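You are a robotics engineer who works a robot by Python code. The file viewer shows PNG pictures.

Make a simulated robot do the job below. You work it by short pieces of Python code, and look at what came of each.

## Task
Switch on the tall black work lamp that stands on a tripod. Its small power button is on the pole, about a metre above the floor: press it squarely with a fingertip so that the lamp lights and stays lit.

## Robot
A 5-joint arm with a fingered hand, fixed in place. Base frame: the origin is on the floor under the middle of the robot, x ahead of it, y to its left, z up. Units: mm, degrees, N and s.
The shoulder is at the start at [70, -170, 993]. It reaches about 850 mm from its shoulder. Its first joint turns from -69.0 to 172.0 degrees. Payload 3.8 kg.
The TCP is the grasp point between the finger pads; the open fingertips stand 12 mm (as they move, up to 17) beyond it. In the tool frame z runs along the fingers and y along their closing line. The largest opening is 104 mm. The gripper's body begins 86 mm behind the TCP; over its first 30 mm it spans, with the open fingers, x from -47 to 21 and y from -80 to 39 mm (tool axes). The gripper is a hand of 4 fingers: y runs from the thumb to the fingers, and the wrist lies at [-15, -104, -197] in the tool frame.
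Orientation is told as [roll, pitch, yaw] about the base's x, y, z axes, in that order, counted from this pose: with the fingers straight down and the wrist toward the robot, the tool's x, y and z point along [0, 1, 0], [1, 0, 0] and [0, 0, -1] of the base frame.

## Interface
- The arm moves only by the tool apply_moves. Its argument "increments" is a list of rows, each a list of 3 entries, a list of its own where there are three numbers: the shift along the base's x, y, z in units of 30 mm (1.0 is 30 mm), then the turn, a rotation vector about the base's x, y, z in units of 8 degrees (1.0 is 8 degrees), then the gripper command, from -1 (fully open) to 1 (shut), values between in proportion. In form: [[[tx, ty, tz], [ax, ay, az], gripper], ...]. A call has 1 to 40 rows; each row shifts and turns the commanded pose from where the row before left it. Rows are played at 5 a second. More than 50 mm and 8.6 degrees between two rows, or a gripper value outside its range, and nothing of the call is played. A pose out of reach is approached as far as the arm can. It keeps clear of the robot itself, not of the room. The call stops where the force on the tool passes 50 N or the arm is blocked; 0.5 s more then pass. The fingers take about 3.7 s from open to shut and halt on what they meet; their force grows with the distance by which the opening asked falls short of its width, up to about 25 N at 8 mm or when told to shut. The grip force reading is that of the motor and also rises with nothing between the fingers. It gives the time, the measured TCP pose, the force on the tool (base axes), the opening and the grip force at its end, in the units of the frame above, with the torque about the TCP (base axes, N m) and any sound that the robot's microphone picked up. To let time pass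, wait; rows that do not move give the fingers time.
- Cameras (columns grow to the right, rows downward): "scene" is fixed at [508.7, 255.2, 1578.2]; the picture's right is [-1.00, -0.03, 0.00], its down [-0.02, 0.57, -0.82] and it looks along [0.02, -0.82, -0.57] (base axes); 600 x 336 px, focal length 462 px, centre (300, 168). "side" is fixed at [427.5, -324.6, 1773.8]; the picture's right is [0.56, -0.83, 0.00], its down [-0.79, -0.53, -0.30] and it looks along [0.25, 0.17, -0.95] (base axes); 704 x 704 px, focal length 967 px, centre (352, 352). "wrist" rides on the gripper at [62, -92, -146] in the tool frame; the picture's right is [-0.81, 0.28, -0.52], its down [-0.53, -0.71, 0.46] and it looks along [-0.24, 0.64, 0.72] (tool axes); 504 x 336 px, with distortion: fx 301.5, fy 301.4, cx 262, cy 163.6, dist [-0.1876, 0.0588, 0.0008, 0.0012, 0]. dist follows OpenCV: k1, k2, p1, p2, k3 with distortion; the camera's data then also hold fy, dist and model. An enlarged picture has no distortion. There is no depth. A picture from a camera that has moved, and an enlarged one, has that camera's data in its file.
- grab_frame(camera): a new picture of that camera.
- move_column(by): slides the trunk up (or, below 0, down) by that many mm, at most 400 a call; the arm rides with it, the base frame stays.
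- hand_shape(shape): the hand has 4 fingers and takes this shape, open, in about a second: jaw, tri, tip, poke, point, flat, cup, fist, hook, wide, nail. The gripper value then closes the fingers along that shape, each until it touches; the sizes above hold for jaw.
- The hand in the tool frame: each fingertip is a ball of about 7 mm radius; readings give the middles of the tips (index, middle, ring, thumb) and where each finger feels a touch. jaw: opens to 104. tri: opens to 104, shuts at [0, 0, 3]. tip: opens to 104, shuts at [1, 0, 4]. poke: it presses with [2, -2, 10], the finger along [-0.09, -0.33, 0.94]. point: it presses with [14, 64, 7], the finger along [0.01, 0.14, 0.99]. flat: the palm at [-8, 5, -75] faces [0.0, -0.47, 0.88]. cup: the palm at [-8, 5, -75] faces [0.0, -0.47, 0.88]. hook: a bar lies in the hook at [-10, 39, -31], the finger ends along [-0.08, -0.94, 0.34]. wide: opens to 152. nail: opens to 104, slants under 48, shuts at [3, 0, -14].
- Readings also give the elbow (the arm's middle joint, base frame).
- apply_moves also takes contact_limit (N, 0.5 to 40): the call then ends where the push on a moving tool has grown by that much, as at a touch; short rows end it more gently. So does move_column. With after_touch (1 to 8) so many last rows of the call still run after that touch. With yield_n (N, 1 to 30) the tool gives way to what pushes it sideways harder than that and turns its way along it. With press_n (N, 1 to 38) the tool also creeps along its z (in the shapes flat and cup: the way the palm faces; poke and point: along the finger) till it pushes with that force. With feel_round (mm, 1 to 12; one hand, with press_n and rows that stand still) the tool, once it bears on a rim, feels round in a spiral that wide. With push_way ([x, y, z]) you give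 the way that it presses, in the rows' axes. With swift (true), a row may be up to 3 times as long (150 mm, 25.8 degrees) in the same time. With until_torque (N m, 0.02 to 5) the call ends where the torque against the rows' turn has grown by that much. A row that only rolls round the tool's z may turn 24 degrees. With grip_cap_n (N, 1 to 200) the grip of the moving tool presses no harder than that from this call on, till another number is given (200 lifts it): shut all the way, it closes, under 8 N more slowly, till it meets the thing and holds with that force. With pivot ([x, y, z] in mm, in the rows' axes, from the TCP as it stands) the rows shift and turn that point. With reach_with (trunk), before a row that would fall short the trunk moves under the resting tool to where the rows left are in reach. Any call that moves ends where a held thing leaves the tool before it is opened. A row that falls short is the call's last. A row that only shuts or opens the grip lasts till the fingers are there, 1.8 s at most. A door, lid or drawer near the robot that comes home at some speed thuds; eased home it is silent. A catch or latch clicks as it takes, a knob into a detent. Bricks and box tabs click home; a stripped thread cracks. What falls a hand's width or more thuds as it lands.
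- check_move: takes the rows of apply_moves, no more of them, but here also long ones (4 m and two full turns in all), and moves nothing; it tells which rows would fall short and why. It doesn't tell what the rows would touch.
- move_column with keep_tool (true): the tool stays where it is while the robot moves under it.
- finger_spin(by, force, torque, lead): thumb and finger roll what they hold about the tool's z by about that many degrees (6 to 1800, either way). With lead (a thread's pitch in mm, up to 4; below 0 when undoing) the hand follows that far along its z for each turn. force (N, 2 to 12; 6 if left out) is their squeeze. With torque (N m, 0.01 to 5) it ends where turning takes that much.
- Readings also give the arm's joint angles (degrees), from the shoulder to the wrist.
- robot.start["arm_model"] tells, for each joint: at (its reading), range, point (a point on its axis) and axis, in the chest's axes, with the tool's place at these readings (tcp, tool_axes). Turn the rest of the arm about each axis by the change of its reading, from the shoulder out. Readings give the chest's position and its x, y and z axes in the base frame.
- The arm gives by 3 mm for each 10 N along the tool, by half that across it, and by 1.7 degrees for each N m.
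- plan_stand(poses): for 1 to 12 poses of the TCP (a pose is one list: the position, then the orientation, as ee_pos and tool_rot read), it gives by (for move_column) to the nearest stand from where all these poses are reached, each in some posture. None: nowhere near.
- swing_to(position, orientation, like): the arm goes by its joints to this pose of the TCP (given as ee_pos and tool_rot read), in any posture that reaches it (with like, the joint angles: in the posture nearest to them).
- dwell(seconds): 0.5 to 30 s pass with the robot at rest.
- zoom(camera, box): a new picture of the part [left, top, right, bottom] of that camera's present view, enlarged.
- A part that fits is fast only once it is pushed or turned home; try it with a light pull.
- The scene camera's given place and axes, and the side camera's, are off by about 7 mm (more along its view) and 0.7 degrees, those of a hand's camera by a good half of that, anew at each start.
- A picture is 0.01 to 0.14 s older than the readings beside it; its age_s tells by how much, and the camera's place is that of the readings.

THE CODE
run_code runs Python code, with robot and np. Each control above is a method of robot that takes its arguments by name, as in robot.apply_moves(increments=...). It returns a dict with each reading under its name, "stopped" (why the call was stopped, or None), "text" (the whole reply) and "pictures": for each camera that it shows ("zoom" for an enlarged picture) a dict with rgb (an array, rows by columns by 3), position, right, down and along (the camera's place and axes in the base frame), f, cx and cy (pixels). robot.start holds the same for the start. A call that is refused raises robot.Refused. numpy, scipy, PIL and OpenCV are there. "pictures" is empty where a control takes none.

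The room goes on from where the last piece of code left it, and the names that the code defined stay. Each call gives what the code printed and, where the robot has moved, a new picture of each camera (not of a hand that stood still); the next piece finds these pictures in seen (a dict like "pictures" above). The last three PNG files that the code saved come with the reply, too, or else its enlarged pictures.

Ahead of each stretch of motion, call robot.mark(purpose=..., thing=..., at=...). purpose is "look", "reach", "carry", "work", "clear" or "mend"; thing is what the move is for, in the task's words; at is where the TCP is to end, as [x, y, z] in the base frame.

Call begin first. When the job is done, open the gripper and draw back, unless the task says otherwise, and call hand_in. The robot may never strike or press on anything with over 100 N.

Request:
begin()

```text
The code runs in /workdir/runs/start0.
t: 0.0
ee_pos: [591.7, -87.3, 1256.6]
tool_rot: [-0.2, -0.2, -0.3]
wrist_force: [0.0, 0.8, -0.4]
wrist_torque: [0.01, 0.0, -0.03]
finger_gap: 103.7
gripper_force: 0.0
shape: jaw
fingertips: [[5.7, 58.0, 3.2], [-11.3, 59.6, 3.1], [-28.5, 58.9, 0.3], [-0.2, -59.9, 1.9]]
joint angles: [129.8, -6.3, 0.0, 17.8, 0.0, -110.4, 6.3]
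elbow: [309.3, -134.2, 1231.6]
trunk travel left (down, up): [-445.0, 495.0]
chest position: [-0.4, 0.1, 992.7]
chest axes: [[1.0, 0.0002, -0.0001], [-0.0002, 1.0, 0.0001], [0.0001, -0.0001, 1.0]]
at 0 s; pictures: scene, wrist, side
```

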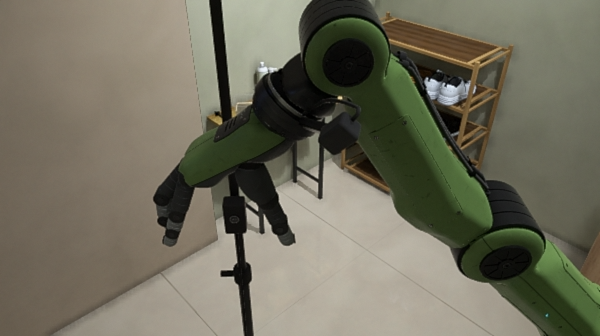

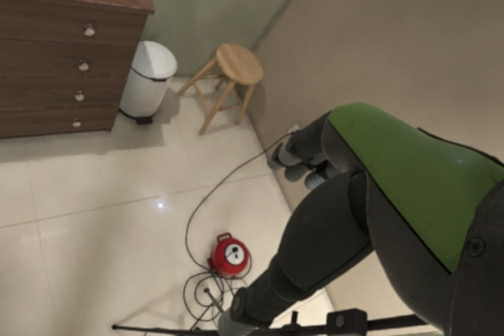

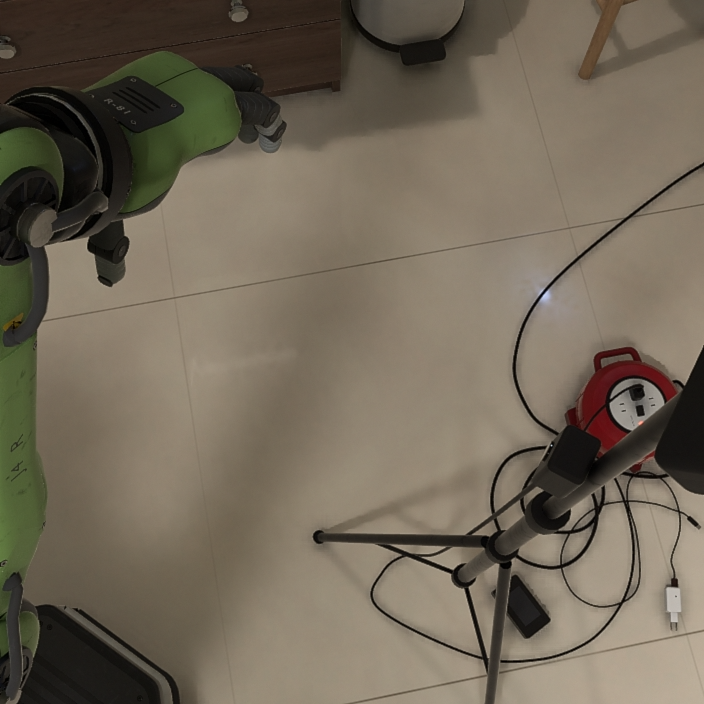

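```python
print(robot.start.keys())
for k,v in robot.start.items():
    if k not in ('pictures','text'): print(k,v)
for k,p in robot.start['pictures'].items():
    print(k,{a:b for a,b in p.items() if a!='rgb'})
z1=robot.zoom(camera='scene',box=[195,185,275,245])
z2=robot.zoom(camera='side',box=[505,405,625,525])
z3=robot.zoom(camera='wrist',box=[300,286,390,336])
for z in (z1,z2,z3):
    print(z['text']); p=z['pictures']['zoom']; print({a:b for a,b in p.items() if a!='rgb'},p['rgb'].shape)
```

```text
dict_keys(['stopped', 'text', 't', 'ee_pos', 'tool_rot', 'wrist_force', 'wrist_torque', 'finger_gap', 'gripper_force', 'shape', 'fingertips', 'joint angles', 'elbow', 'trunk travel left (down, up)', 'chest position', 'chest axes', 'pictures', 'arm_model'])
stopped None
t 0.0
ee_pos [591.7, -87.3, 1256.6]
tool_rot [-0.2, -0.2, -0.3]
wrist_force [0.0, 0.8, -0.4]
wrist_torque [0.01, 0.0, -0.03]
finger_gap 103.7
gripper_force 0.0
shape jaw
fingertips [[5.7, 58.0, 3.2], [-11.3, 59.6, 3.1], [-28.5, 58.9, 0.3], [-0.2, -59.9, 1.9]]
joint angles [129.8, -6.3, 0.0, 17.8, 0.0, -110.4, 6.3]
elbow [309.3, -134.2, 1231.6]
trunk travel left (down, up) [-445.0, 495.0]
chest position [-0.4, 0.1, 992.7]
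chest axes [[1.0, 0.0002, -0.0001], [-0.0002, 1.0, 0.0001], [0.0001, -0.0001, 1.0]]
arm_model {'at': [129.81, -6.3, 0.0, 17.79, 0.0, -110.41, 6.3], 'range': [[-66.0, 170.0], [-23.0, 147.0], [0.0, 0.0], [2.0, 144.0], [0.0, 0.0], [-115.0, 115.0], [-172.0, 172.0]], 'point': [[69.9, -100.3, 0.1], [69.9, -169.5, 0.1], [147.7, -158.3, 64.9], [310.2, -132.2, 238.9], [383.4, -121.7, 299.3], [485.8, -101.5, 461.3], [519.0, -101.8, 417.5]], 'axis': [[0.0, -1.0, 0.0001], [0.6403, -0.0001, -0.7681], [0.0, 0.0, 0.0], [0.0843, -0.9939, 0.0704], [0.0, 0.0, 0.0], [0.0843, -0.9939, 0.0704], [0.6047, -0.0051, -0.7964]], 'slides': [False, False, False, False, False, False, False], 'tcp': [591.0, -87.6, 264.4], 'tool_axes': [[0.003, 1.0, -0.0041], [1.0, -0.003, 0.0037], [0.0037, -0.0041, -1.0]]}
scene {'position': array([ 508.7,  255.2, 1578.2]), 'right': array([-0.9996, -0.0294,  0.    ]), 'down': array([-0.0168,  0.5707, -0.821 ]), 'along': array([ 0.0241, -0.8206, -0.5709]), 'f': 461.6, 'cx': 300.0, 'cy': 168.0, 'age_s': 0.047}
wrist {'position': array([ 500.9,  -25.2, 1403.2]), 'right': array([ 0.2703, -0.8087,  0.5225]), 'down': array([-0.7134, -0.5327, -0.4554]), 'along': array([ 0.6466, -0.2496, -0.7208]), 'f': 301.5, 'cx': 262.0, 'cy': 163.6, 'fy': 301.4, 'dist': array([-0.1876,  0.0588,  0.0008,  0.0012,  0.    ]), 'model': 'radial', 'age_s': 0.031}
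side {'position': array([ 427.5, -324.6, 1773.8]), 'right': array([ 0.5614, -0.8276,  0.    ]), 'down': array([-0.7885, -0.5349, -0.3036]), 'along': array([ 0.2512,  0.1704, -0.9528]), 'f': 967.1, 'cx': 352.0, 'cy': 352.0, 'age_s': 0.053}
5.60 times; it has an f, cx and cy of its own
{'position': array([ 508.7,  255.2, 1578.2]), 'right': array([-0.9996, -0.0294,  0.    ]), 'down': array([-0.0168,  0.5707, -0.821 ]), 'along': array([ 0.0241, -0.8206, -0.5709]), 'f': 2584.8, 'cx': 664.0, 'cy': -95.2, 'age_s': 0.047} (336, 600, 3)
5.87 times; it has an f, cx and cy of its own
{'position': array([ 427.5, -324.6, 1773.8]), 'right': array([ 0.5614, -0.8276,  0.    ]), 'down': array([-0.7885, -0.5349, -0.3036]), 'along': array([ 0.2512,  0.1704, -0.9528]), 'f': 5673.7, 'cx': -897.6, 'cy': -310.9, 'age_s': 0.053} (704, 704, 3)
4.98 times; it has an f, cx and cy of its own
{'position': array([ 500.9,  -25.2, 1403.2]), 'right': array([ 0.2703, -0.8087,  0.5225]), 'down': array([-0.7134, -0.5327, -0.4554]), 'along': array([ 0.6466, -0.2496, -0.7208]), 'f': 1500.2, 'cx': -195.6, 'cy': -620.6, 'age_s': 0.031} (332, 504, 3)
at 0 s; pictures: 002_zoom.png, 003_zoom.png, 004_zoom.png
```

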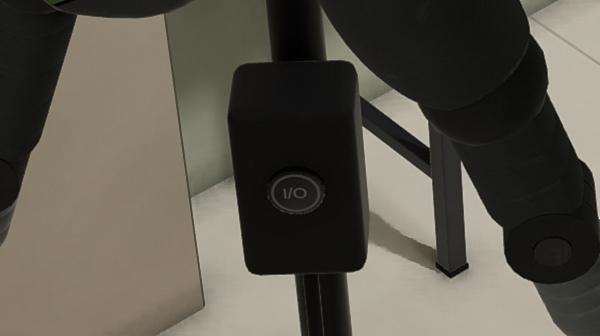

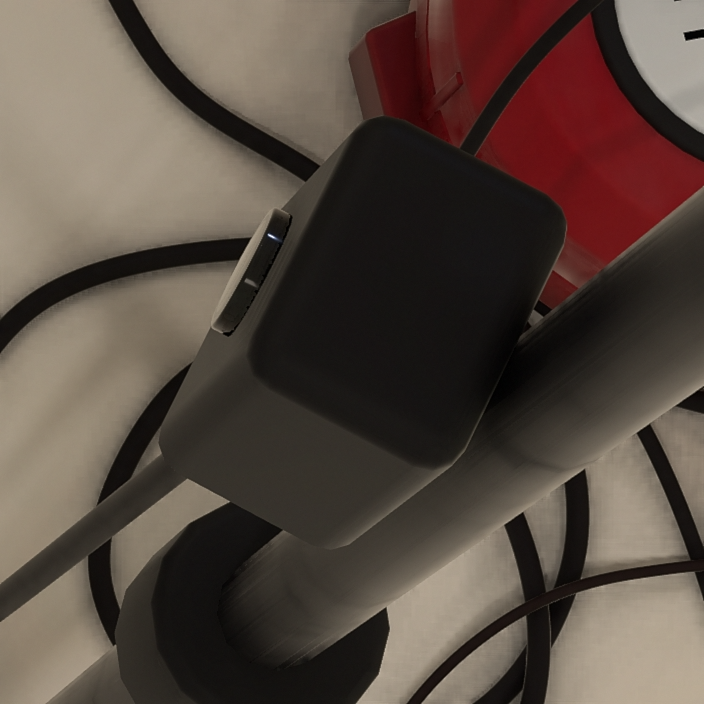

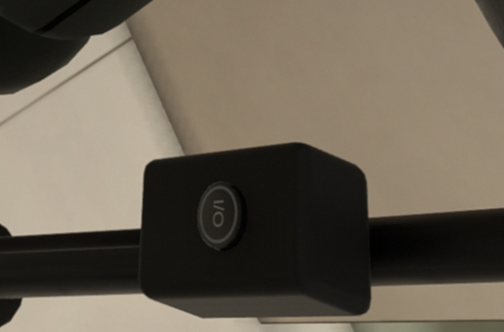

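```python
from PIL import Image
P=[z['pictures']['zoom'] for z in (z1,z2,z3)]
def ray(p,u,v):
    d=np.array(p['along'])+np.array(p['right'])*(u-p['cx'])/p['f']+np.array(p['down'])*(v-p['cy'])/p['f']
    return np.array(p['position']),d/np.linalg.norm(d)
def tri(rs):
    A=np.zeros((3,3));b=np.zeros(3)
    for o,d in rs:
        M=np.eye(3)-np.outer(d,d);A+=M;b+=M@o
    x=np.linalg.solve(A,b)
    return x,[np.round((np.eye(3)-np.outer(d,d))@(x-o),1) for o,d in rs]
def proj(p,x):
    d=np.array(x)-p['position'];z=d@p['along']
    return np.array([p['cx']+p['f']*(d@p['right'])/z,p['cy']+p['f']*(d@p['down'])/z])
def atz(r,z):
    o,d=r;return o+d*(z-o[2])/d[2]
rs=[ray(P[0],295,193),ray(P[1],243,268),ray(P[2],217,215)]
print(tri(rs))
for i,j in((0,1),(0,2),(1,2)): print(tri([rs[i],rs[j]]))
for i,p in enumerate(P):
    a=(np.clip(p['rgb']/255.*2.0,0,1)**0.6*255).astype(np.uint8)
    im=Image.fromarray(a)
    if i!=1: im=im.resize((im.width*2,im.height*2),Image.LANCZOS)
    im.save(f'b{i}.png')
```

```text
(array([ 642.57303253, -362.72710259, 1035.92609731]), [array([-1.3, -0.9,  0.7]), array([ 2.2, -0.2,  0.6]), array([-0.9,  1.1, -1.3])])
(array([ 642.50676602, -362.69912725, 1033.93768439]), [array([-1.6,  0.1, -0.5]), array([ 1.6, -0.1,  0.5])])
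(array([ 646.81640364, -372.87103148, 1026.44688043]), [array([ 0.6, -0.4,  0.6]), array([-0.6,  0.4, -0.6])])
(array([ 641.10702517, -362.21128498, 1038.74944261]), [array([1.6, 0.2, 0.4]), array([-1.6, -0.2, -0.4])])
at 0 s; pictures: b0.png, b1.png, b2.png
```

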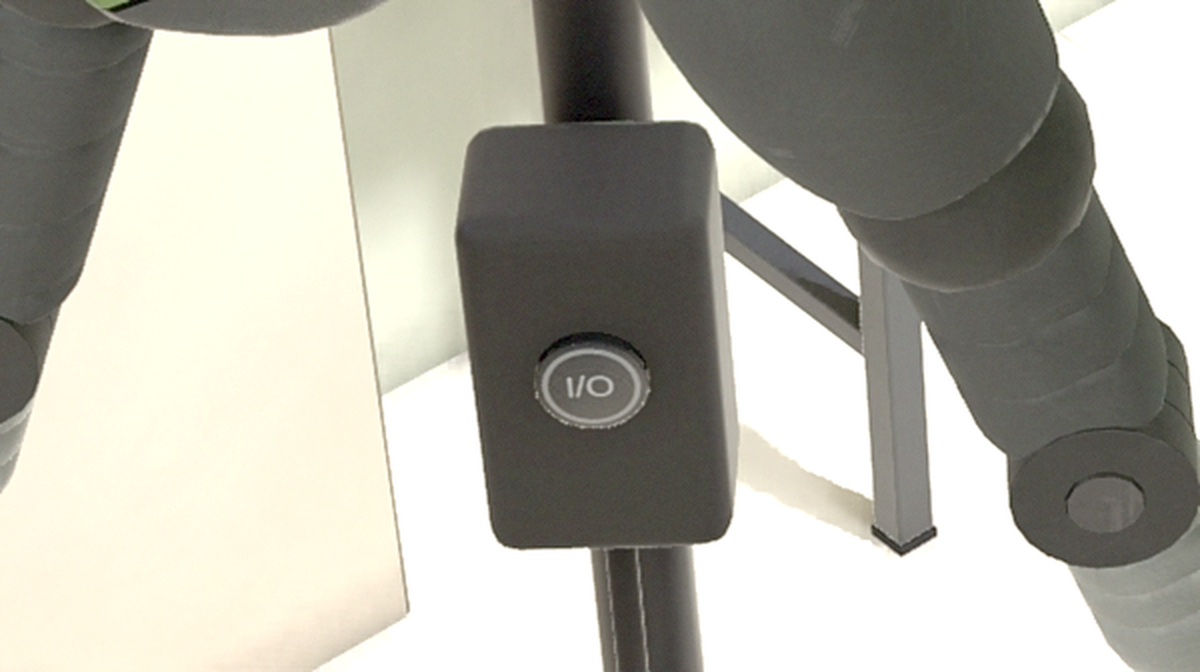

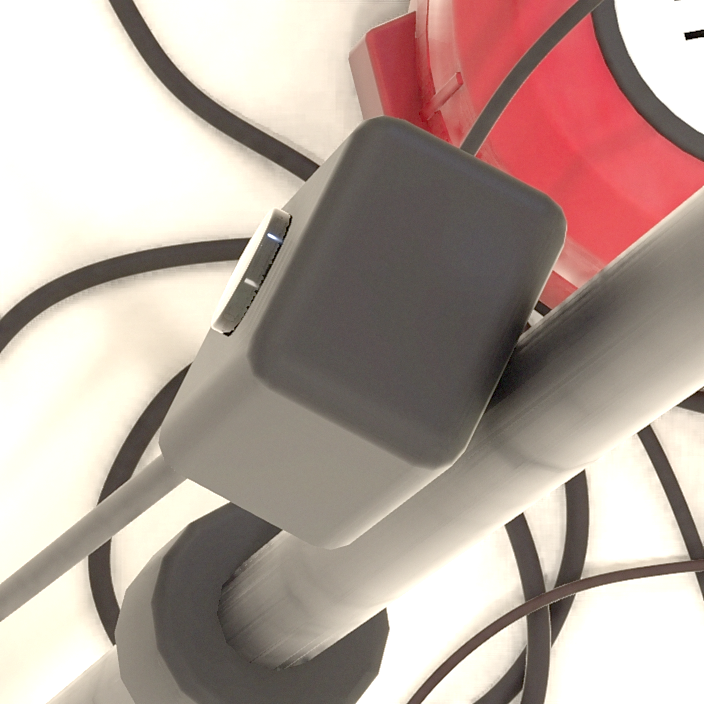

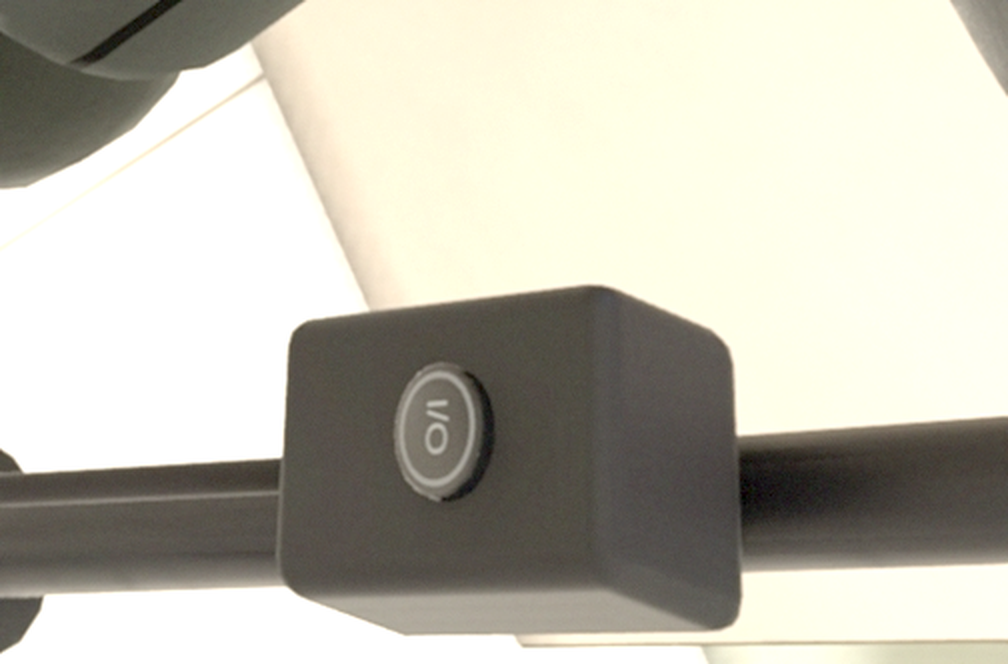

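```python
for a,b in (((252,350),(362,128)),((462,455),(565,245)),((402,120),(551,194)),((270,388),(420,465))):
    A=atz(ray(P[1],*a),1068);B=atz(ray(P[1],*b),1068);d=B-A
    print(A.round(1),B.round(1),np.linalg.norm(d).round(1),np.degrees(np.arctan2(d[1],d[0])).round(1))
for p,a,b,z in ((P[1],(177,472),(322,546),1005),(P[0],(255,274),(352,272.5),1005),(P[2],(145,170),(140.5,285),1005)):
    A=atz(ray(p,*a),z);B=atz(ray(p,*b),z);d=B-A
    print(A.round(1),B.round(1),np.linalg.norm(d).round(1),np.degrees(np.arctan2(d[1],d[0])).round(1))
print('button dia',56/2584.8*np.linalg.norm(np.array([642.5,-362.7,1036])-P[0]['position']))
from scipy.spatial.transform import Rotation as R
am=robot.start['arm_model']
def fk(q,chest=np.array([-0.4,0.1,992.7])):
    T=np.eye(4);pts=[]
    for i in range(7):
        ax=np.array(am['axis'][i]);pt=np.array(am['point'][i])
        pts.append((T@np.r_[pt,1])[:3]+chest)
        if np.linalg.norm(ax)<.1: continue
        Ri=R.from_rotvec(ax/np.linalg.norm(ax)*np.radians(q[i]-am['at'][i])).as_matrix()
        Ti=np.eye(4);Ti[:3,:3]=Ri;Ti[:3,3]=pt-Ri@pt
        T=T@Ti
    return (T@np.r_[am['tcp'],1])[:3]+chest,T[:3,:3]@np.array(am['tool_axes']).T,pts
print(fk(am['at']))
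print([m for m in dir(robot) if not m.startswith('_')])
```

```text
[ 622.6 -367.2 1068. ] [ 655.1 -364.2 1068. ] 32.7 5.3
[ 625.9 -395.7 1068. ] [ 656.4 -393.1 1068. ] 30.7 4.9
[ 658.9 -367.8 1068. ] [ 661.2 -388.4 1068. ] 20.6 -83.7
[ 619.7 -371.5 1068. ] [ 621.8 -392.  1068. ] 20.6 -84.0
[ 619.7 -371.1 1005. ] [ 622.1 -392.6 1005. ] 21.6 -83.7
[ 658.5 -356.5 1005. ] [ 627.4 -358.2 1005. ] 31.2 -177.0
[ 657.9 -362.8 1005. ] [ 626.2 -366.2 1005. ] 31.8 -173.9
button dia 18.044374153887563
(array([ 590.6,  -87.5, 1257.1]), array([[ 0.003 ,  1.    ,  0.0037],
       [ 1.    , -0.003 , -0.0041],
       [-0.0041,  0.0037, -1.    ]]), [array([  69.5, -100.2,  992.8]), array([  69.5, -169.4,  992.8]), array([ 147.3, -158.2, 1057.6]), array([ 309.8, -132.1, 1231.6]), array([ 383. , -121.6, 1292. ]), array([ 485.4, -101.4, 1454. ]), array([ 518.6, -101.7, 1410.2])])
['Refused', 'start']
at 0 s; pictures: none, as the robot has not moved
```

```python
from scipy.optimize import least_squares
BT=np.array([642.5,-362.7,1036.]); ang=np.radians(95.7); n=np.array([np.cos(ang),np.sin(ang),0])
idx=[0,1,3,5,6]
lo=np.array([am['range'][i][0] for i in idx]);hi=np.array([am['range'][i][1] for i in idx])
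def full(x):
    q=np.zeros(7);q[idx]=x;return q
R0=np.array([[0,1,0],[1,0,0],[0,0,-1.]]).T
def rpy(Rm): return R.from_matrix(Rm@R0.T).as_euler('xyz',degrees=True)
def mat(e): return R.from_euler('xyz',e,degrees=True).as_matrix()@R0
SH={'poke':(np.array([2,-2,10.]),np.array([-0.09,-0.33,0.94])),'point':(np.array([14,64,7.]),np.array([0.01,0.14,0.99]))}
def ik(shape,tip,dirn,dz,x0):
    pt,fd=SH[shape];fd=fd/np.linalg.norm(fd)
    ch=np.array([-0.4,0.1,992.7+dz])
    def res(x):
        p,Rm,_=fk(full(x),ch)
        return np.r_[p+Rm@pt-tip,200*(Rm@fd-dirn)]
    s=least_squares(res,np.clip(x0,lo+.01,hi-.01),bounds=(lo,hi))
    return s.x,np.linalg.norm(s.fun),fk(full(s.x),ch)
rng=np.random.default_rng(0)
for sh in SH:
  for dz in (-100,0,100,200):
    sols=[]
    for t in range(25):
        x,e,f=ik(sh,BT,-n,dz,rng.uniform(lo,hi))
        if e<15 and not any(np.abs(x-s).max()<3 for s in sols):
            sols.append(x);print(sh,dz,x.round(0),round(e,1),'tcp',f[0].round(0),'rpy',rpy(f[1]).round(0),'elbow',f[2][3].round(0),'wrist',f[2][5].round(0))
sd=robot.start['pictures']['side']
print('foot',atz(ray(sd,318,537),10))
```

```text
foot [ 568.18165889 -155.05089083   10.        ]
at 0 s; pictures: none, as the robot has not moved
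```

```python
def ik2(shape,tip,dirn,dz,x0,w=20):
    pt,fd=SH[shape];fd=fd/np.linalg.norm(fd)
    ch=np.array([-0.4,0.1,992.7+dz])
    def res(x):
        p,Rm,_=fk(full(x),ch)
        return np.r_[p+Rm@pt-tip,w*(Rm@fd-dirn)]
    s=least_squares(res,np.clip(x0,lo+.01,hi-.01),bounds=(lo,hi),max_nfev=120)
    f=fk(full(s.x),ch)
    return s.x,np.linalg.norm(s.fun[:3]),np.degrees(np.arccos(np.clip(f[1]@fd@dirn,-1,1))),f
import time
t0=time.time()
for sh in SH:
  for dz in (-400,-250,-100,0,100,250,400,490):
    sols=[]
    for t in range(7):
        x,e,a,f=ik2(sh,BT,-n,dz,rng.uniform(lo,hi))
        if e<3 and a<50 and not any(np.abs(x-s).max()<6 for s in sols):
            sols.append(x);print(sh,dz,x.round(0),round(e,1),'lean',round(a,1),'fd',(f[1]@SH[sh][1]).round(2),'rpy',rpy(f[1]).round(0),'elbow',f[2][3].round(0),'wrist',f[2][5].round(0))
print(time.time()-t0)
```

```text
poke -400 [104.  13.  70. -64. -80.] 0.2 lean 15.3 fd [ 0.34 -0.94  0.09] rpy [-99. -23.  43.] elbow [ 383. -246.  703.] wrist [ 436. -273.  982.]
poke -400 [110.  13.   2.  72. -67.] 0.4 lean 30.5 fd [ 0.02 -0.86  0.5 ] rpy [173. -39. 105.] elbow [ 370. -246.  734.] wrist [ 637. -310.  811.]
poke -250 [ 85.  16.  94. -80. -78.] 0.2 lean 12.6 fd [ 0.31 -0.95  0.03] rpy [-91. -13.  38.] elbow [ 398. -262.  742.] wrist [ 433. -264. 1025.]
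poke -100 [ 67.  18. 108. -88. -77.] 0.1 lean 10.7 fd [ 0.28 -0.96 -0.02] rpy [-84.  -2.  36.] elbow [ 377. -275.  791.] wrist [ 439. -257. 1069.]
poke -100 [ 81.  16.   2. 109. -66.] 0.4 lean 40.3 fd [-0.08 -0.77  0.63] rpy [169. -29. 104.] elbow [ 396. -265.  869.] wrist [ 662. -346.  806.]
poke 0 [ 55.  19. 112. -90. -77.] 0.1 lean 10.3 fd [ 0.27 -0.96 -0.05] rpy [-80.   5.  35.] elbow [ 349. -280.  832.] wrist [ 447. -255. 1099.]
poke 0 [ 71.  17.   2. 112. -66.] 0.4 lean 40.9 fd [-0.01 -0.76  0.65] rpy [176. -30. 100.] elbow [ 386. -268.  913.] wrist [ 636. -350.  805.]
poke 0 [-18. 147. 111. -25.  64.] 1.9 lean 25.8 fd [ 0.5  -0.86 -0.14] rpy [-75.   3.  50.] elbow [ 184. -354. 1255.] wrist [ 428. -315. 1113.]
poke 100 [ 44.  19. 112. -88. -77.] 0.1 lean 10.7 fd [ 0.27 -0.96 -0.07] rpy [-75.  13.  36.] elbow [ 314. -281.  883.] wrist [ 459. -255. 1127.]
poke 100 [ 61.  17.   2. 112. -66.] 0.4 lean 39.8 fd [ 0.1  -0.76  0.64] rpy [-172.  -31.   94.] elbow [ 367. -268.  960.] wrist [ 595. -350.  809.]
poke 250 [ 31.  18. 105. -80. -79.] 0.2 lean 12.6 fd [ 0.27 -0.95 -0.13] rpy [-67.  23.  41.] elbow [ 261. -274.  981.] wrist [ 479. -259. 1164.]
poke 400 [ 23.  15.  90. -65. -80.] 0.2 lean 15.3 fd [ 0.28 -0.94 -0.18] rpy [-60.  29.  46.] elbow [ 225. -260. 1103.] wrist [ 496. -267. 1189.]
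poke 400 [ 38.  14.   2.  87. -68.] 0.3 lean 28.7 fd [ 0.46 -0.84  0.3 ] rpy [-117.  -27.   62.] elbow [ 294. -252. 1150.] wrist [ 447. -322.  920.]
poke 490 [ 21.  14.  76. -52. -82.] 0.2 lean 17.0 fd [ 0.3  -0.93 -0.21] rpy [-57.  30.  48.] elbow [ 218. -250. 1187.] wrist [ 502. -273. 1197.]
point -400 [101.  18.  82. -71. -82.] 0.4 lean 38.1 fd [ 0.65 -0.72  0.21] rpy [-101.  -22.   38.] elbow [ 381. -275.  681.] wrist [ 395. -296.  965.]
point -250 [ 82.  22. 103. -86. -79.] 0.4 lean 34.8 fd [ 0.64 -0.76  0.08] rpy [-94. -13.  33.] elbow [ 386. -296.  730.] wrist [ 390. -282. 1015.]
point -100 [ 65.  25. 116. -94. -77.] 0.4 lean 32.4 fd [ 0.62 -0.79 -0.04] rpy [-88.  -1.  30.] elbow [ 360. -313.  789.] wrist [ 394. -272. 1069.]
point -100 [-17. 147. 122. -73.  72.] 0.9 lean 35.4 fd [ 0.64 -0.75  0.13] rpy [-95. -22.  35.] elbow [ 180. -354. 1157.] wrist [ 394. -285.  981.]
point 0 [ 53.  26. 120. -96. -77.] 0.4 lean 31.8 fd [ 0.59 -0.79 -0.13] rpy [-84.   7.  29.] elbow [ 332. -319.  835.] wrist [ 404. -268. 1106.]
point 0 [-28. 147. 126. -80.  72.] 0.8 lean 33.5 fd [ 0.63 -0.78  0.06] rpy [-92. -16.  32.] elbow [ 227. -354. 1232.] wrist [ 391. -277. 1012.]
point 100 [ 43.  26. 120. -94. -77.] 0.4 lean 32.2 fd [ 0.57 -0.79 -0.21] rpy [-80.  16.  31.] elbow [ 298. -320.  890.] wrist [ 418. -268. 1143.]
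point 250 [ 30.  25. 114. -87. -79.] 0.4 lean 34.4 fd [ 0.53 -0.78 -0.34] rpy [-73.  27.  35.] elbow [ 248. -311.  989.] wrist [ 445. -275. 1192.]
point 250 [-49. 147. 118. -62.  69.] 1.2 lean 38.4 fd [ 0.62 -0.73 -0.29] rpy [-75.  11.  35.] elbow [ 305. -354. 1406.] wrist [ 409. -296. 1147.]
point 400 [ 21.  21.  99. -74. -82.] 0.4 lean 37.8 fd [ 0.5  -0.74 -0.44] rpy [-64.  34.  43.] elbow [ 212. -293. 1109.] wrist [ 472. -287. 1226.]
point 490 [ 19.  19.  86. -62. -84.] 0.4 lean 40.0 fd [ 0.49 -0.72 -0.49] rpy [-60.  37.  47.] elbow [ 203. -279. 1189.] wrist [ 483. -295. 1239.]
6.0756165981292725
at 0 s; pictures: none, as the robot has not moved
```

```python
pre=BT+45*n
xg,e,a,f=ik2('poke',pre,-n,0,np.array([55,19,112,-90,-77.]),w=8)
print(xg.round(1),e,a,f[0].round(1),rpy(f[1]).round(1));print(f[1].round(2))
x0=np.array(am['at'])[idx]
for s in np.linspace(0,1,11):
    p,Rm,pts=fk(full(x0+(xg-x0)*s));print(round(s,1),p.round(0),rpy(Rm).round(0),pts[5].round(0),pts[3].round(0))
# straight TCP line, joints kept near the joint-space blend
p0=fk(full(x0))[0];pg=f[0]
N=22;poses=[];x=x0.copy()
for k in range(1,N+1):
    u=k/N;s=0.5*u+0.5*(3*u*u-2*u**3)
    xr=x0+(xg-x0)*s;pt=p0+(pg-p0)*s
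    x=least_squares(lambda x:np.r_[fk(full(x))[0]-pt,0.3*(x-xr)],np.clip(x,lo+2.1,hi-2.1),bounds=(lo+2,hi-2)).x
    p,Rm,pts=fk(full(x));poses.append((p,Rm));print(k,x.round(0),p.round(0),pts[5].round(0))
def rows_from(p,Rm,poses,g=-1):
    rows=[]
    for p2,R2 in poses:
        rows.append([((p2-p)/30).tolist(),(R.from_matrix(R2@Rm.T).as_rotvec(degrees=True)/8).tolist(),g]);p,Rm=p2,R2
    return rows
rows=rows_from(np.array(robot.start['ee_pos']),mat(robot.start['tool_rot']),poses)
print(max(np.linalg.norm(r[0])*30 for r in rows),max(np.linalg.norm(r[1])*8 for r in rows))
print(robot.check_move(increments=rows)['text'])
```

```text
[ 54.4  14.  115.9 -92.1 -78.5] 0.03425357840517463 15.158034507382538 [ 633.7 -309.3 1039.7] [-79.3   3.9  40. ]
[[-0.17  0.76  0.62]
 [ 0.1   0.64 -0.76]
 [-0.98 -0.07 -0.18]]
0.0 [ 591.  -88. 1257.] [-0. -0. -0.] [ 485. -101. 1454.] [ 310. -132. 1232.]
0.1 [ 625. -111. 1239.] [-4. -4.  6.] [ 507. -124. 1429.] [ 340. -144. 1199.]
0.2 [ 654. -137. 1217.] [-9. -8. 11.] [ 524. -146. 1398.] [ 365. -156. 1162.]
0.3 [ 677. -164. 1192.] [-15. -11.  16.] [ 534. -167. 1364.] [ 385. -168. 1121.]
0.4 [ 693. -193. 1166.] [-22. -12.  20.] [ 538. -186. 1328.] [ 399. -180. 1079.]
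0.5 [ 701. -221. 1139.] [-31. -13.  25.] [ 536. -201. 1289.] [ 407. -192. 1035.]
0.6 [ 702. -247. 1114.] [-40. -12.  29.] [ 527. -214. 1249.] [ 409. -204.  990.]
0.7 [ 695. -270. 1090.] [-49. -10.  33.] [ 512. -222. 1210.] [ 404. -216.  946.]
0.8 [ 681. -289. 1070.] [-59.  -6.  36.] [ 491. -228. 1171.] [ 393. -228.  903.]
0.9 [ 660. -302. 1053.] [-69.  -2.  39.] [ 465. -229. 1133.] [ 377. -240.  863.]
1.0 [ 634. -309. 1040.] [-79.   4.  40.] [ 434. -228. 1098.] [ 355. -251.  825.]
1 [ 128.   -6.   20. -112.    4.] [ 592.  -93. 1252.] [ 489. -106. 1450.]
2 [ 127.   -5.   22. -113.    1.] [ 593. -100. 1245.] [ 494. -112. 1445.]
3 [ 126.   -5.   21. -113.   -3.] [ 595. -108. 1237.] [ 501. -118. 1440.]
4 [ 126.   -4.   20. -113.   -7.] [ 597. -117. 1228.] [ 509. -125. 1434.]
5 [ 126.   -3.   19. -113.  -11.] [ 599. -127. 1218.] [ 517. -132. 1426.]
6 [ 125.   -3.   18. -113.  -15.] [ 602. -138. 1208.] [ 526. -141. 1418.]
7 [ 124.   -2.   17. -113.  -18.] [ 604. -149. 1197.] [ 535. -151. 1410.]
8 [ 123.   -1.   16. -113.  -22.] [ 607. -161. 1185.] [ 544. -161. 1400.]
9 [ 123.    0.   15. -113.  -26.] [ 610. -173. 1173.] [ 553. -172. 1390.]
10 [ 122.    1.   14. -113.  -29.] [ 612. -186. 1161.] [ 561. -184. 1379.]
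11 [ 120.    2.   14. -113.  -32.] [ 615. -199. 1149.] [ 570. -195. 1368.]
12 [ 119.    4.   14. -113.  -35.] [ 618. -211. 1137.] [ 577. -207. 1357.]
13 [ 118.    5.   14. -113.  -38.] [ 621. -224. 1124.] [ 584. -219. 1345.]
14 [ 117.    6.   14. -113.  -41.] [ 623. -236. 1112.] [ 590. -231. 1334.]
15 [ 115.    7.   15. -113.  -43.] [ 626. -248. 1101.] [ 596. -243. 1322.]
16 [ 114.    8.   16. -113.  -46.] [ 628. -259. 1090.] [ 601. -253. 1311.]
17 [ 112.    9.   17. -113.  -47.] [ 631. -270. 1079.] [ 605. -264. 1301.]
18 [ 111.   10.   18. -113.  -49.] [ 633. -280. 1069.] [ 608. -273. 1291.]
19 [ 109.   10.   19. -113.  -51.] [ 635. -290. 1060.] [ 611. -281. 1282.]
20 [ 108.   11.   21. -113.  -52.] [ 637. -298. 1052.] [ 613. -288. 1274.]
21 [ 106.   12.   22. -113.  -52.] [ 639. -305. 1045.] [ 614. -294. 1267.]
22 [ 105.   12.   24. -113.  -53.] [ 640. -311. 1040.] [ 615. -299. 1262.]
17.903210429661385 3.611586439826468
every row is in reach
fingertips at the last pose, as now bent (base frame): [[678.0, -278.0, 1013.0], [689.0, -290.0, 1014.0], [701.0, -302.0, 1021.0], [595.0, -343.0, 1063.0]]
at 0 s; pictures: scene, wrist, side
```

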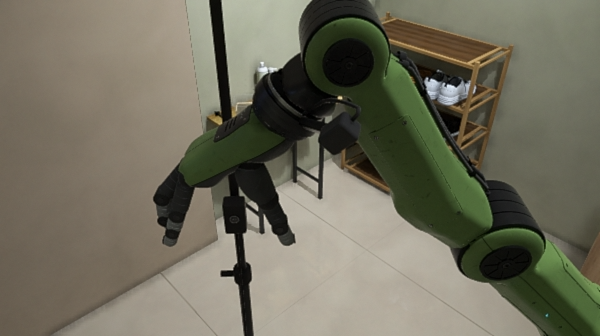

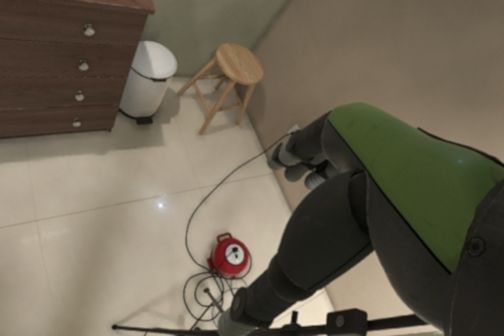

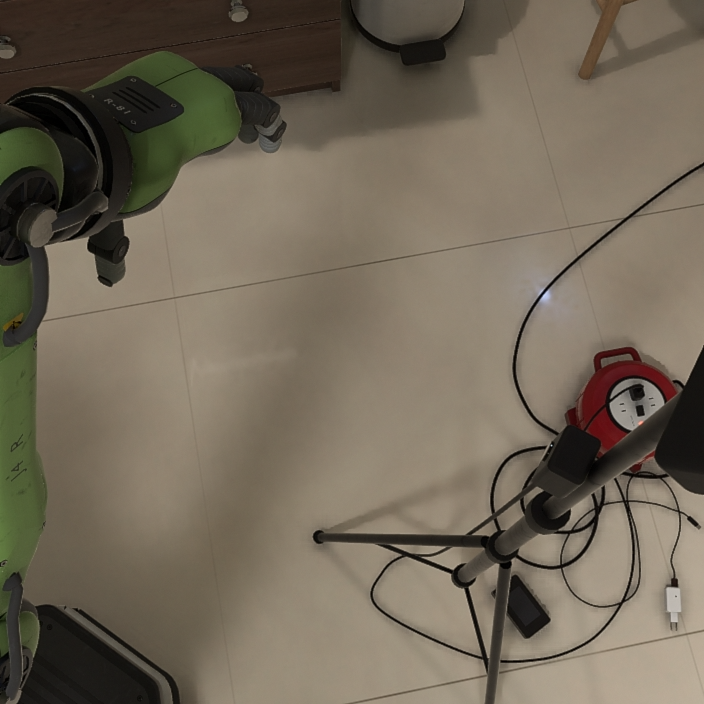

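```python
N=18;poses=[]
for k in range(1,N+1):
    u=k/N;s=0.4*u+0.6*(3*u*u-2*u**3)
    p,Rm,_=fk(full(x0+(xg-x0)*s));poses.append((p,Rm))
rows=rows_from(np.array(robot.start['ee_pos']),mat(robot.start['tool_rot']),poses)
print(max(np.linalg.norm(r[0])*30 for r in rows),max(np.linalg.norm(r[1])*8 for r in rows))
c=robot.check_move(increments=rows);print(c['text'])
if c['text'].startswith('every row is in reach'):
    robot.mark(purpose='reach',thing="the work lamp's power button",at=poses[-1][0].round(1).tolist())
    r=robot.hand_shape(shape='poke');print(r['text'])
    r=robot.apply_moves(increments=rows);print(r['text'])
```

```text
28.96507201202878 6.901561362087201
every row is in reach
fingertips at the last pose, as now bent (base frame): [[678.0, -274.0, 1030.0], [682.0, -276.0, 1047.0], [683.0, -275.0, 1064.0], [589.0, -349.0, 1044.0]]
t: 1.6
ee_pos: [591.5, -87.4, 1256.8]
tool_rot: [-0.2, -0.2, -0.3]
wrist_force: [0.5, 0.3, 0.2]
wrist_torque: [-0.02, -0.01, 0.02]
finger_gap: 0.0
gripper_force: 0.0
shape: poke
fingertips: [[2.7, 8.5, 5.3], [-8.5, -4.3, -45.3], [-25.3, -6.2, -50.8], [11.5, 1.0, -38.3]]
joint angles: [129.8, -6.3, 0.0, 17.8, 0.0, -110.4, 6.3]
elbow: [309.3, -134.2, 1231.6]
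trunk travel left (down, up): [-445.0, 495.0]
chest position: [-0.5, 0.1, 992.7]
chest axes: [[1.0, 0.0, 0.0], [0.0, 1.0, 0.0001], [0.0, -0.0001, 1.0]]
t: 5.6
ee_pos: [632.5, -309.3, 1040.0]
tool_rot: [-79.8, 4.1, 40.2]
wrist_force: [0.8, 0.2, -0.2]
wrist_torque: [0.02, 0.01, 0.01]
finger_gap: 0.0
gripper_force: 0.1
shape: poke
fingertips: [[2.2, 1.3, 3.4], [-9.2, -4.3, -46.9], [-24.8, -7.4, -54.6], [6.0, -2.3, -40.6]]
joint angles: [54.2, 14.0, 0.0, 116.5, 0.0, -92.2, -78.8]
elbow: [356.2, -249.5, 826.7]
joints allow a turn about the tool's z of: [0.0, -10.0]
trunk travel left (down, up): [-445.0, 495.0]
chest position: [-0.6, -0.1, 992.7]
chest axes: [[1.0, 0.0, 0.0001], [0.0, 1.0, 0.0003], [-0.0001, -0.0003, 1.0]]
at 6 s; pictures: scene, wrist, side
```

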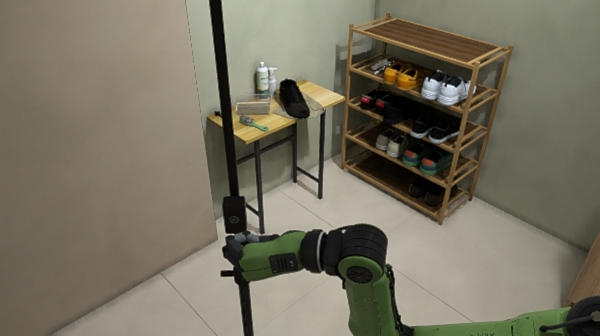

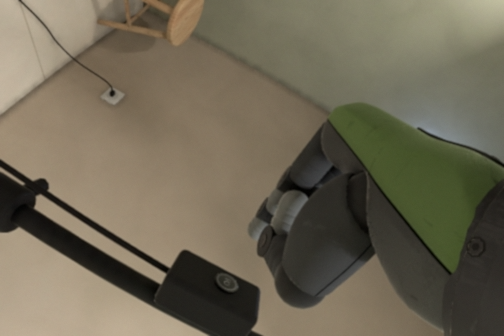

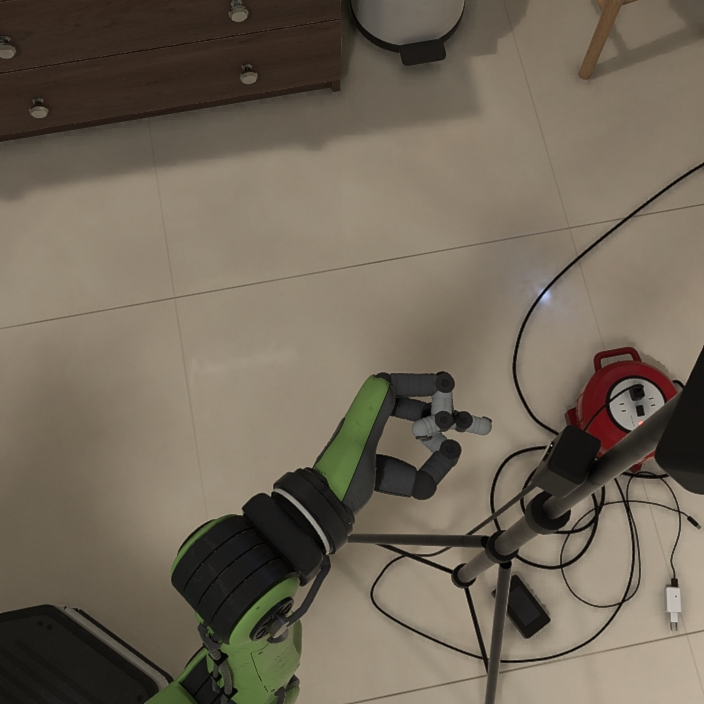

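```python
r1=r
Z=[robot.zoom(camera='scene',box=[195,200,275,256]),robot.zoom(camera='side',box=[460,380,580,500]),robot.zoom(camera='wrist',box=[180,210,310,300])]
Q=[z['pictures']['zoom'] for z in Z]
Rm=mat(r1['tool_rot']);tipc=np.array(r1['ee_pos'])+Rm@np.array(r1['fingertips'][0])
print(tipc)
from PIL import ImageDraw
for i,p in enumerate(Q):
    print(i,'tip',proj(p,tipc).round(1),'btn',proj(p,BT).round(1),p['f'],p['rgb'].shape)
    a=(np.clip(p['rgb']/255.*1.5,0,1)**0.65*255).astype(np.uint8)
    im=Image.fromarray(a);k=2
    im=im.resize((im.width*k,im.height*k),Image.LANCZOS)
    d=ImageDraw.Draw(im)
    for X,rad in((tipc,7),(BT,0.5)):
        u,v=proj(p,X)*k;rr=k*rad*p['f']/((X-p['position'])@p['along'])
        d.ellipse([u-rr,v-rr,u+rr,v+rr],outline=(255,0,0))
    im.save(f'c{i}.png')
```

```text
[ 635.24768288 -310.84905964 1037.14681704]
0 tip [298.2 232.6] btn [299.5 112.9] 2769.5 (336, 600, 3)
1 tip [155.9 229.4] btn [517.3 401.6] 5673.7 (704, 704, 3)
2 tip [304.9  28.4] btn [167.8 234.3] 1028.4 (332, 504, 3)
at 6 s; pictures: c0.png, c1.png, c2.png
```

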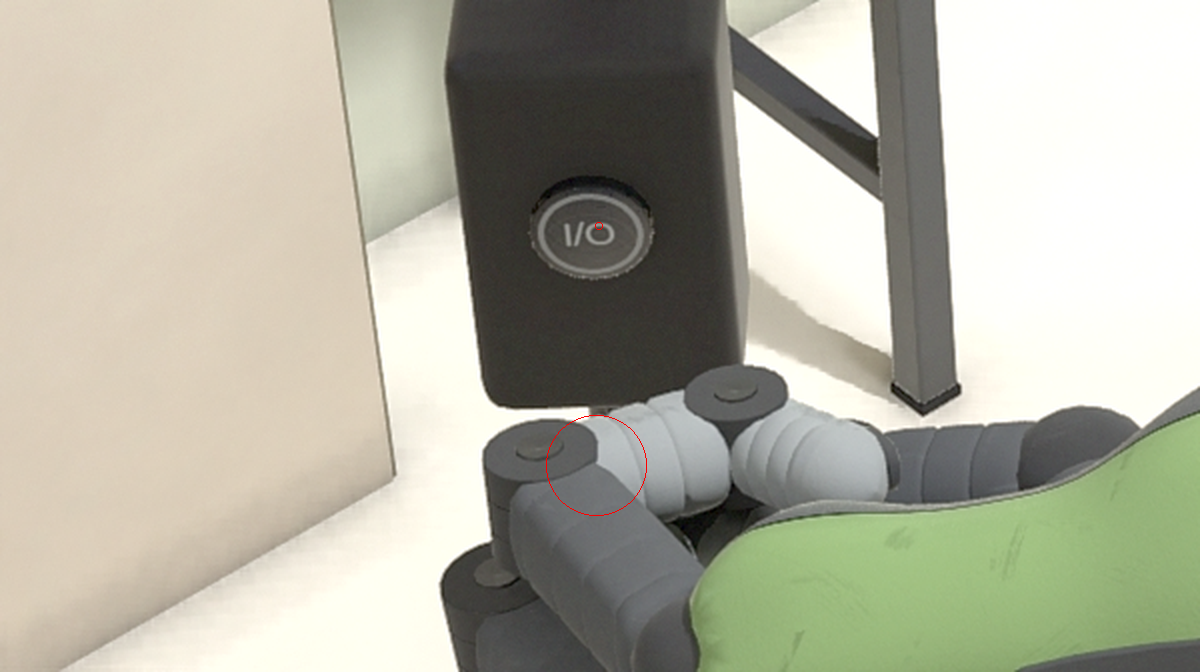

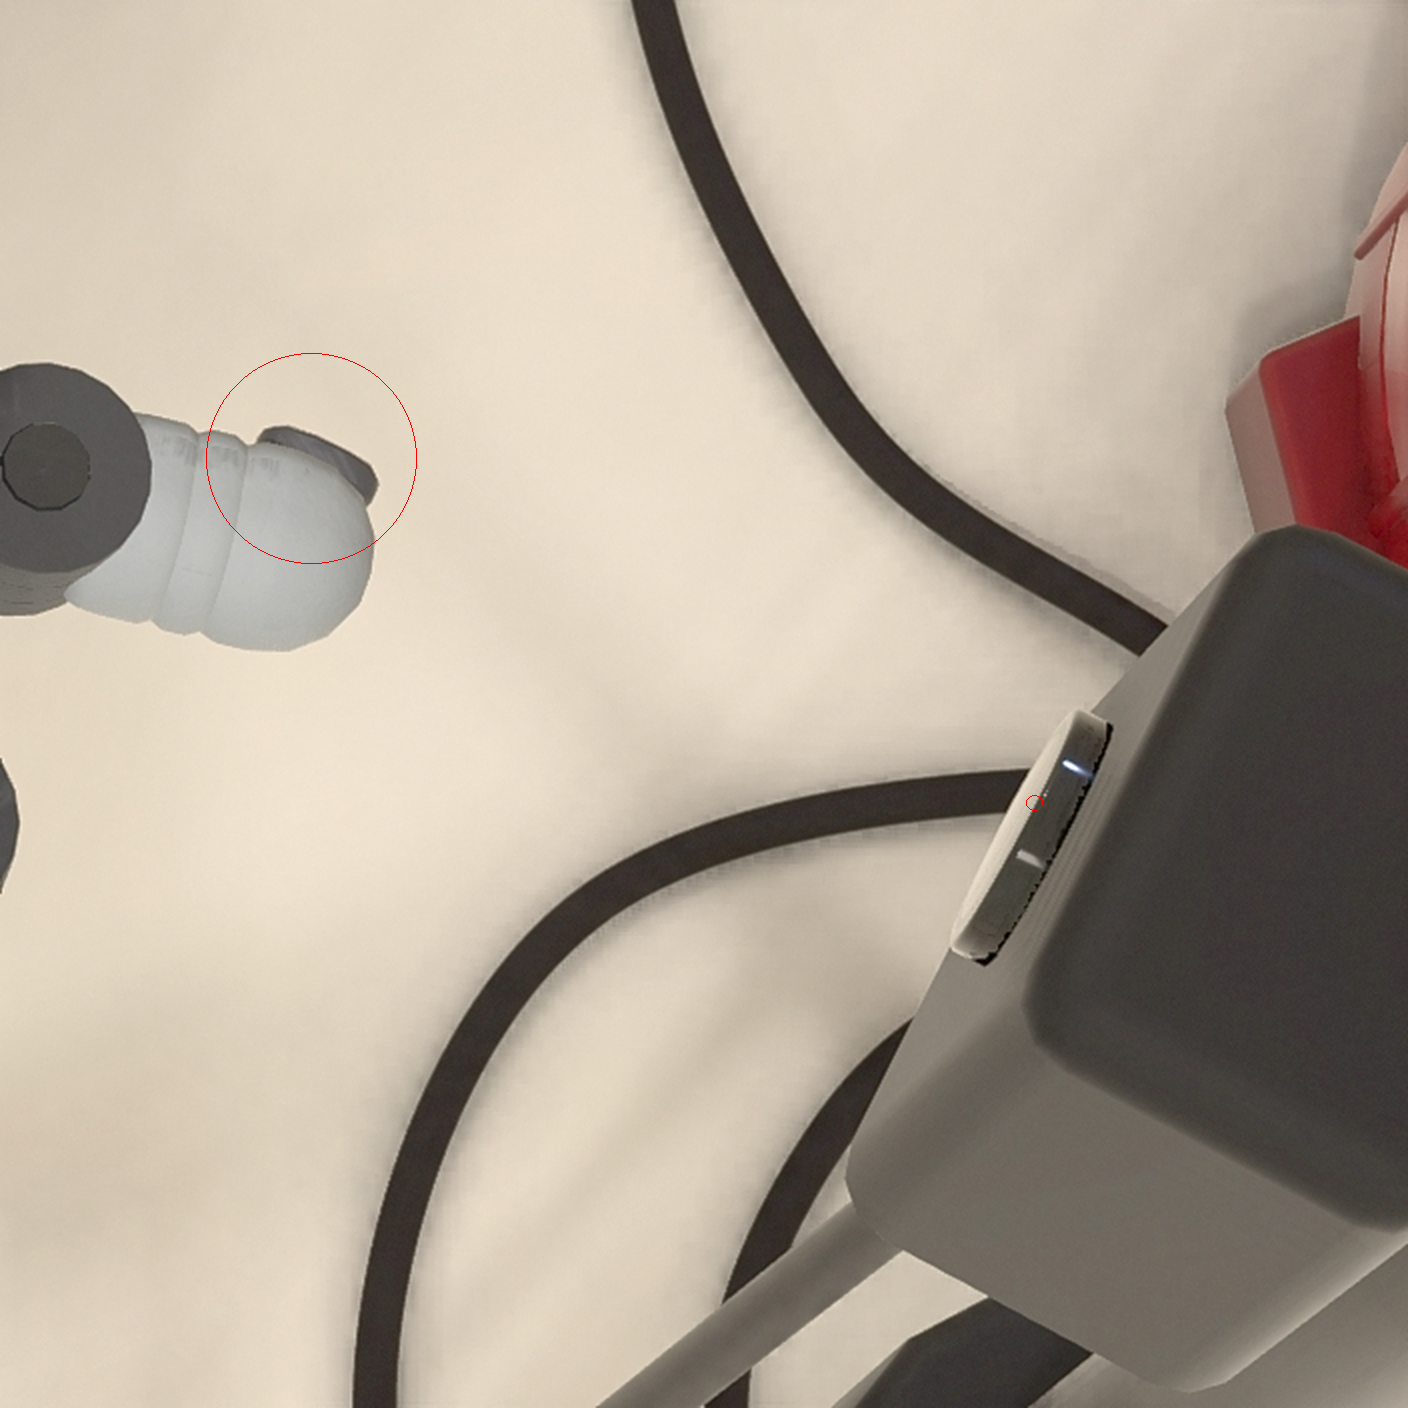

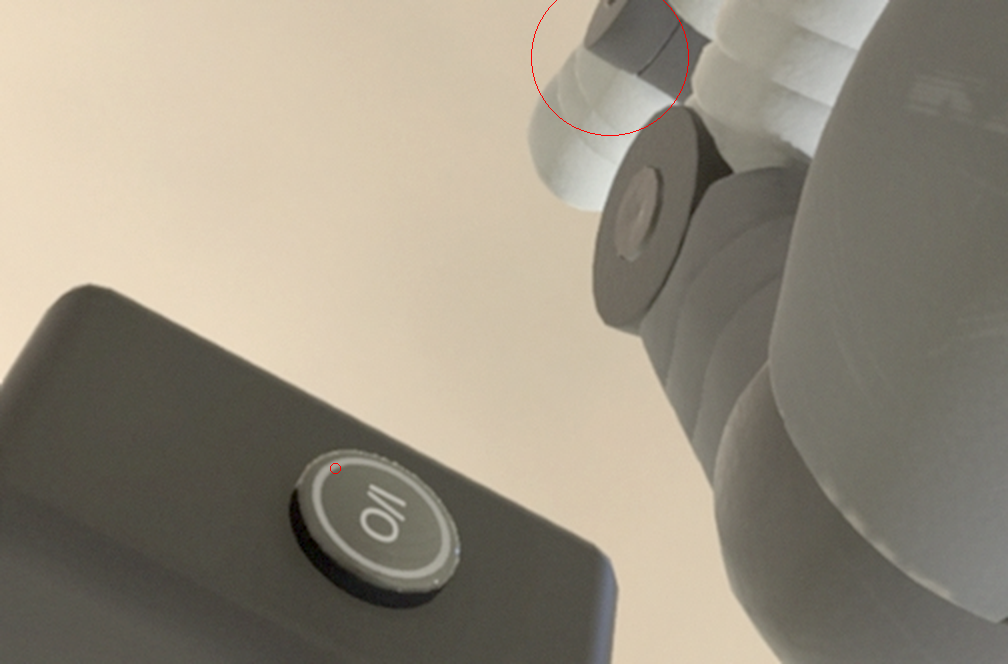

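```python
# observations: (camera name, picture, point, pixel, sigma px)
obs=[('scene',P[0],'B',(295.5,193),1),('scene',Q[0],'B',(295.5,117.5),1),('side',Q[1],'B',(508.5,414.5),3),
     ('wrist',P[2],'B',(219,215.5),2),('wrist',Q[2],'B',(190.5,260.5),1.5),
     ('side',Q[1],tipc,(135,274),4),('wrist',Q[2],tipc,(301.5,67.5),3)]
names=['scene','side','wrist']
def cproj(p,X,c):
    M=np.array([p['right'],p['down'],p['along']]);v=M@(np.array(X)-p['position'])
    v=R.from_rotvec(np.radians(c[3:])).apply(v-c[:3])
    return np.array([p['cx'],p['cy']])+p['f']*v[:2]/v[2]
sig={'scene':[5,5,8,.5,.5,.5],'side':[5,5,8,.5,.5,.5],'wrist':[3,3,5,.3,.3,.3]}
def res(x):
    C={k:x[3+6*i:9+6*i] for i,k in enumerate(names)}
    o=[(cproj(p,x[:3] if isinstance(X,str) else X,C[k])-uv)/s for k,p,X,uv,s in obs]
    return np.concatenate(o+[C[k]/sig[k] for k in names])
s=least_squares(res,np.r_[BT,np.zeros(18)])
print(s.x[:3].round(1),np.sqrt(np.diag(np.linalg.inv(s.jac.T@s.jac)))[:3].round(2));print(s.x[3:].reshape(3,6).round(2));print(s.fun.round(1))
C={k:s.x[3+6*i:9+6*i] for i,k in enumerate(names)};B2=s.x[:3].copy()
# cross-check with the start fingertips
Rs=mat(robot.start['tool_rot']);T0=[np.array(robot.start['ee_pos'])+Rs@np.array(t) for t in robot.start['fingertips']]
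ims=[]
for cam,box in(('scene',(140,180,310,260)),('side',(80,90,300,300))):
    p=robot.start['pictures'][cam];k=6 if cam=='scene' else 4
    im=Image.fromarray((np.clip(p['rgb']/255.*1.4,0,1)**.7*255).astype(np.uint8)).crop(box);im=im.resize((im.width*k,im.height*k),Image.LANCZOS);d=ImageDraw.Draw(im)
    for X in T0:
        u,v=(cproj(p,X,C[cam])-box[:2])*k;rr=k*7*p['f']/((X-p['position'])@p['along']);d.ellipse([u-rr,v-rr,u+rr,v+rr],outline=(255,0,0))
    im.save(f'd_{cam}.png')
print(cproj(Q[0],np.array(r1['ee_pos'])+Rm@np.array(r1['fingertips'][2]),C['scene'])*2)
```

```text
[ 646.5 -361.5 1040. ] [0.74 0.68 0.63]
[[-1.03 -1.16 -0.06 -0.17  0.15 -0.04]
 [ 1.03 -2.22  0.04 -0.27 -0.12  0.23]
 [ 0.66 -7.21 -0.42  0.18 -0.   -0.21]]
[ 0.2  0.3 -0.2 -0.3  0.1 -0.3 -0.1  0.4 -0.  -0.  -0.1  0.4  0.2 -0.8
 -0.2 -0.2 -0.  -0.3  0.3 -0.1  0.2 -0.4  0.  -0.5 -0.2  0.5  0.2 -2.4
 -0.1  0.6 -0.  -0.7]
[848.02827251 478.92466758]
at 6 s; pictures: d_scene.png, d_side.png
```

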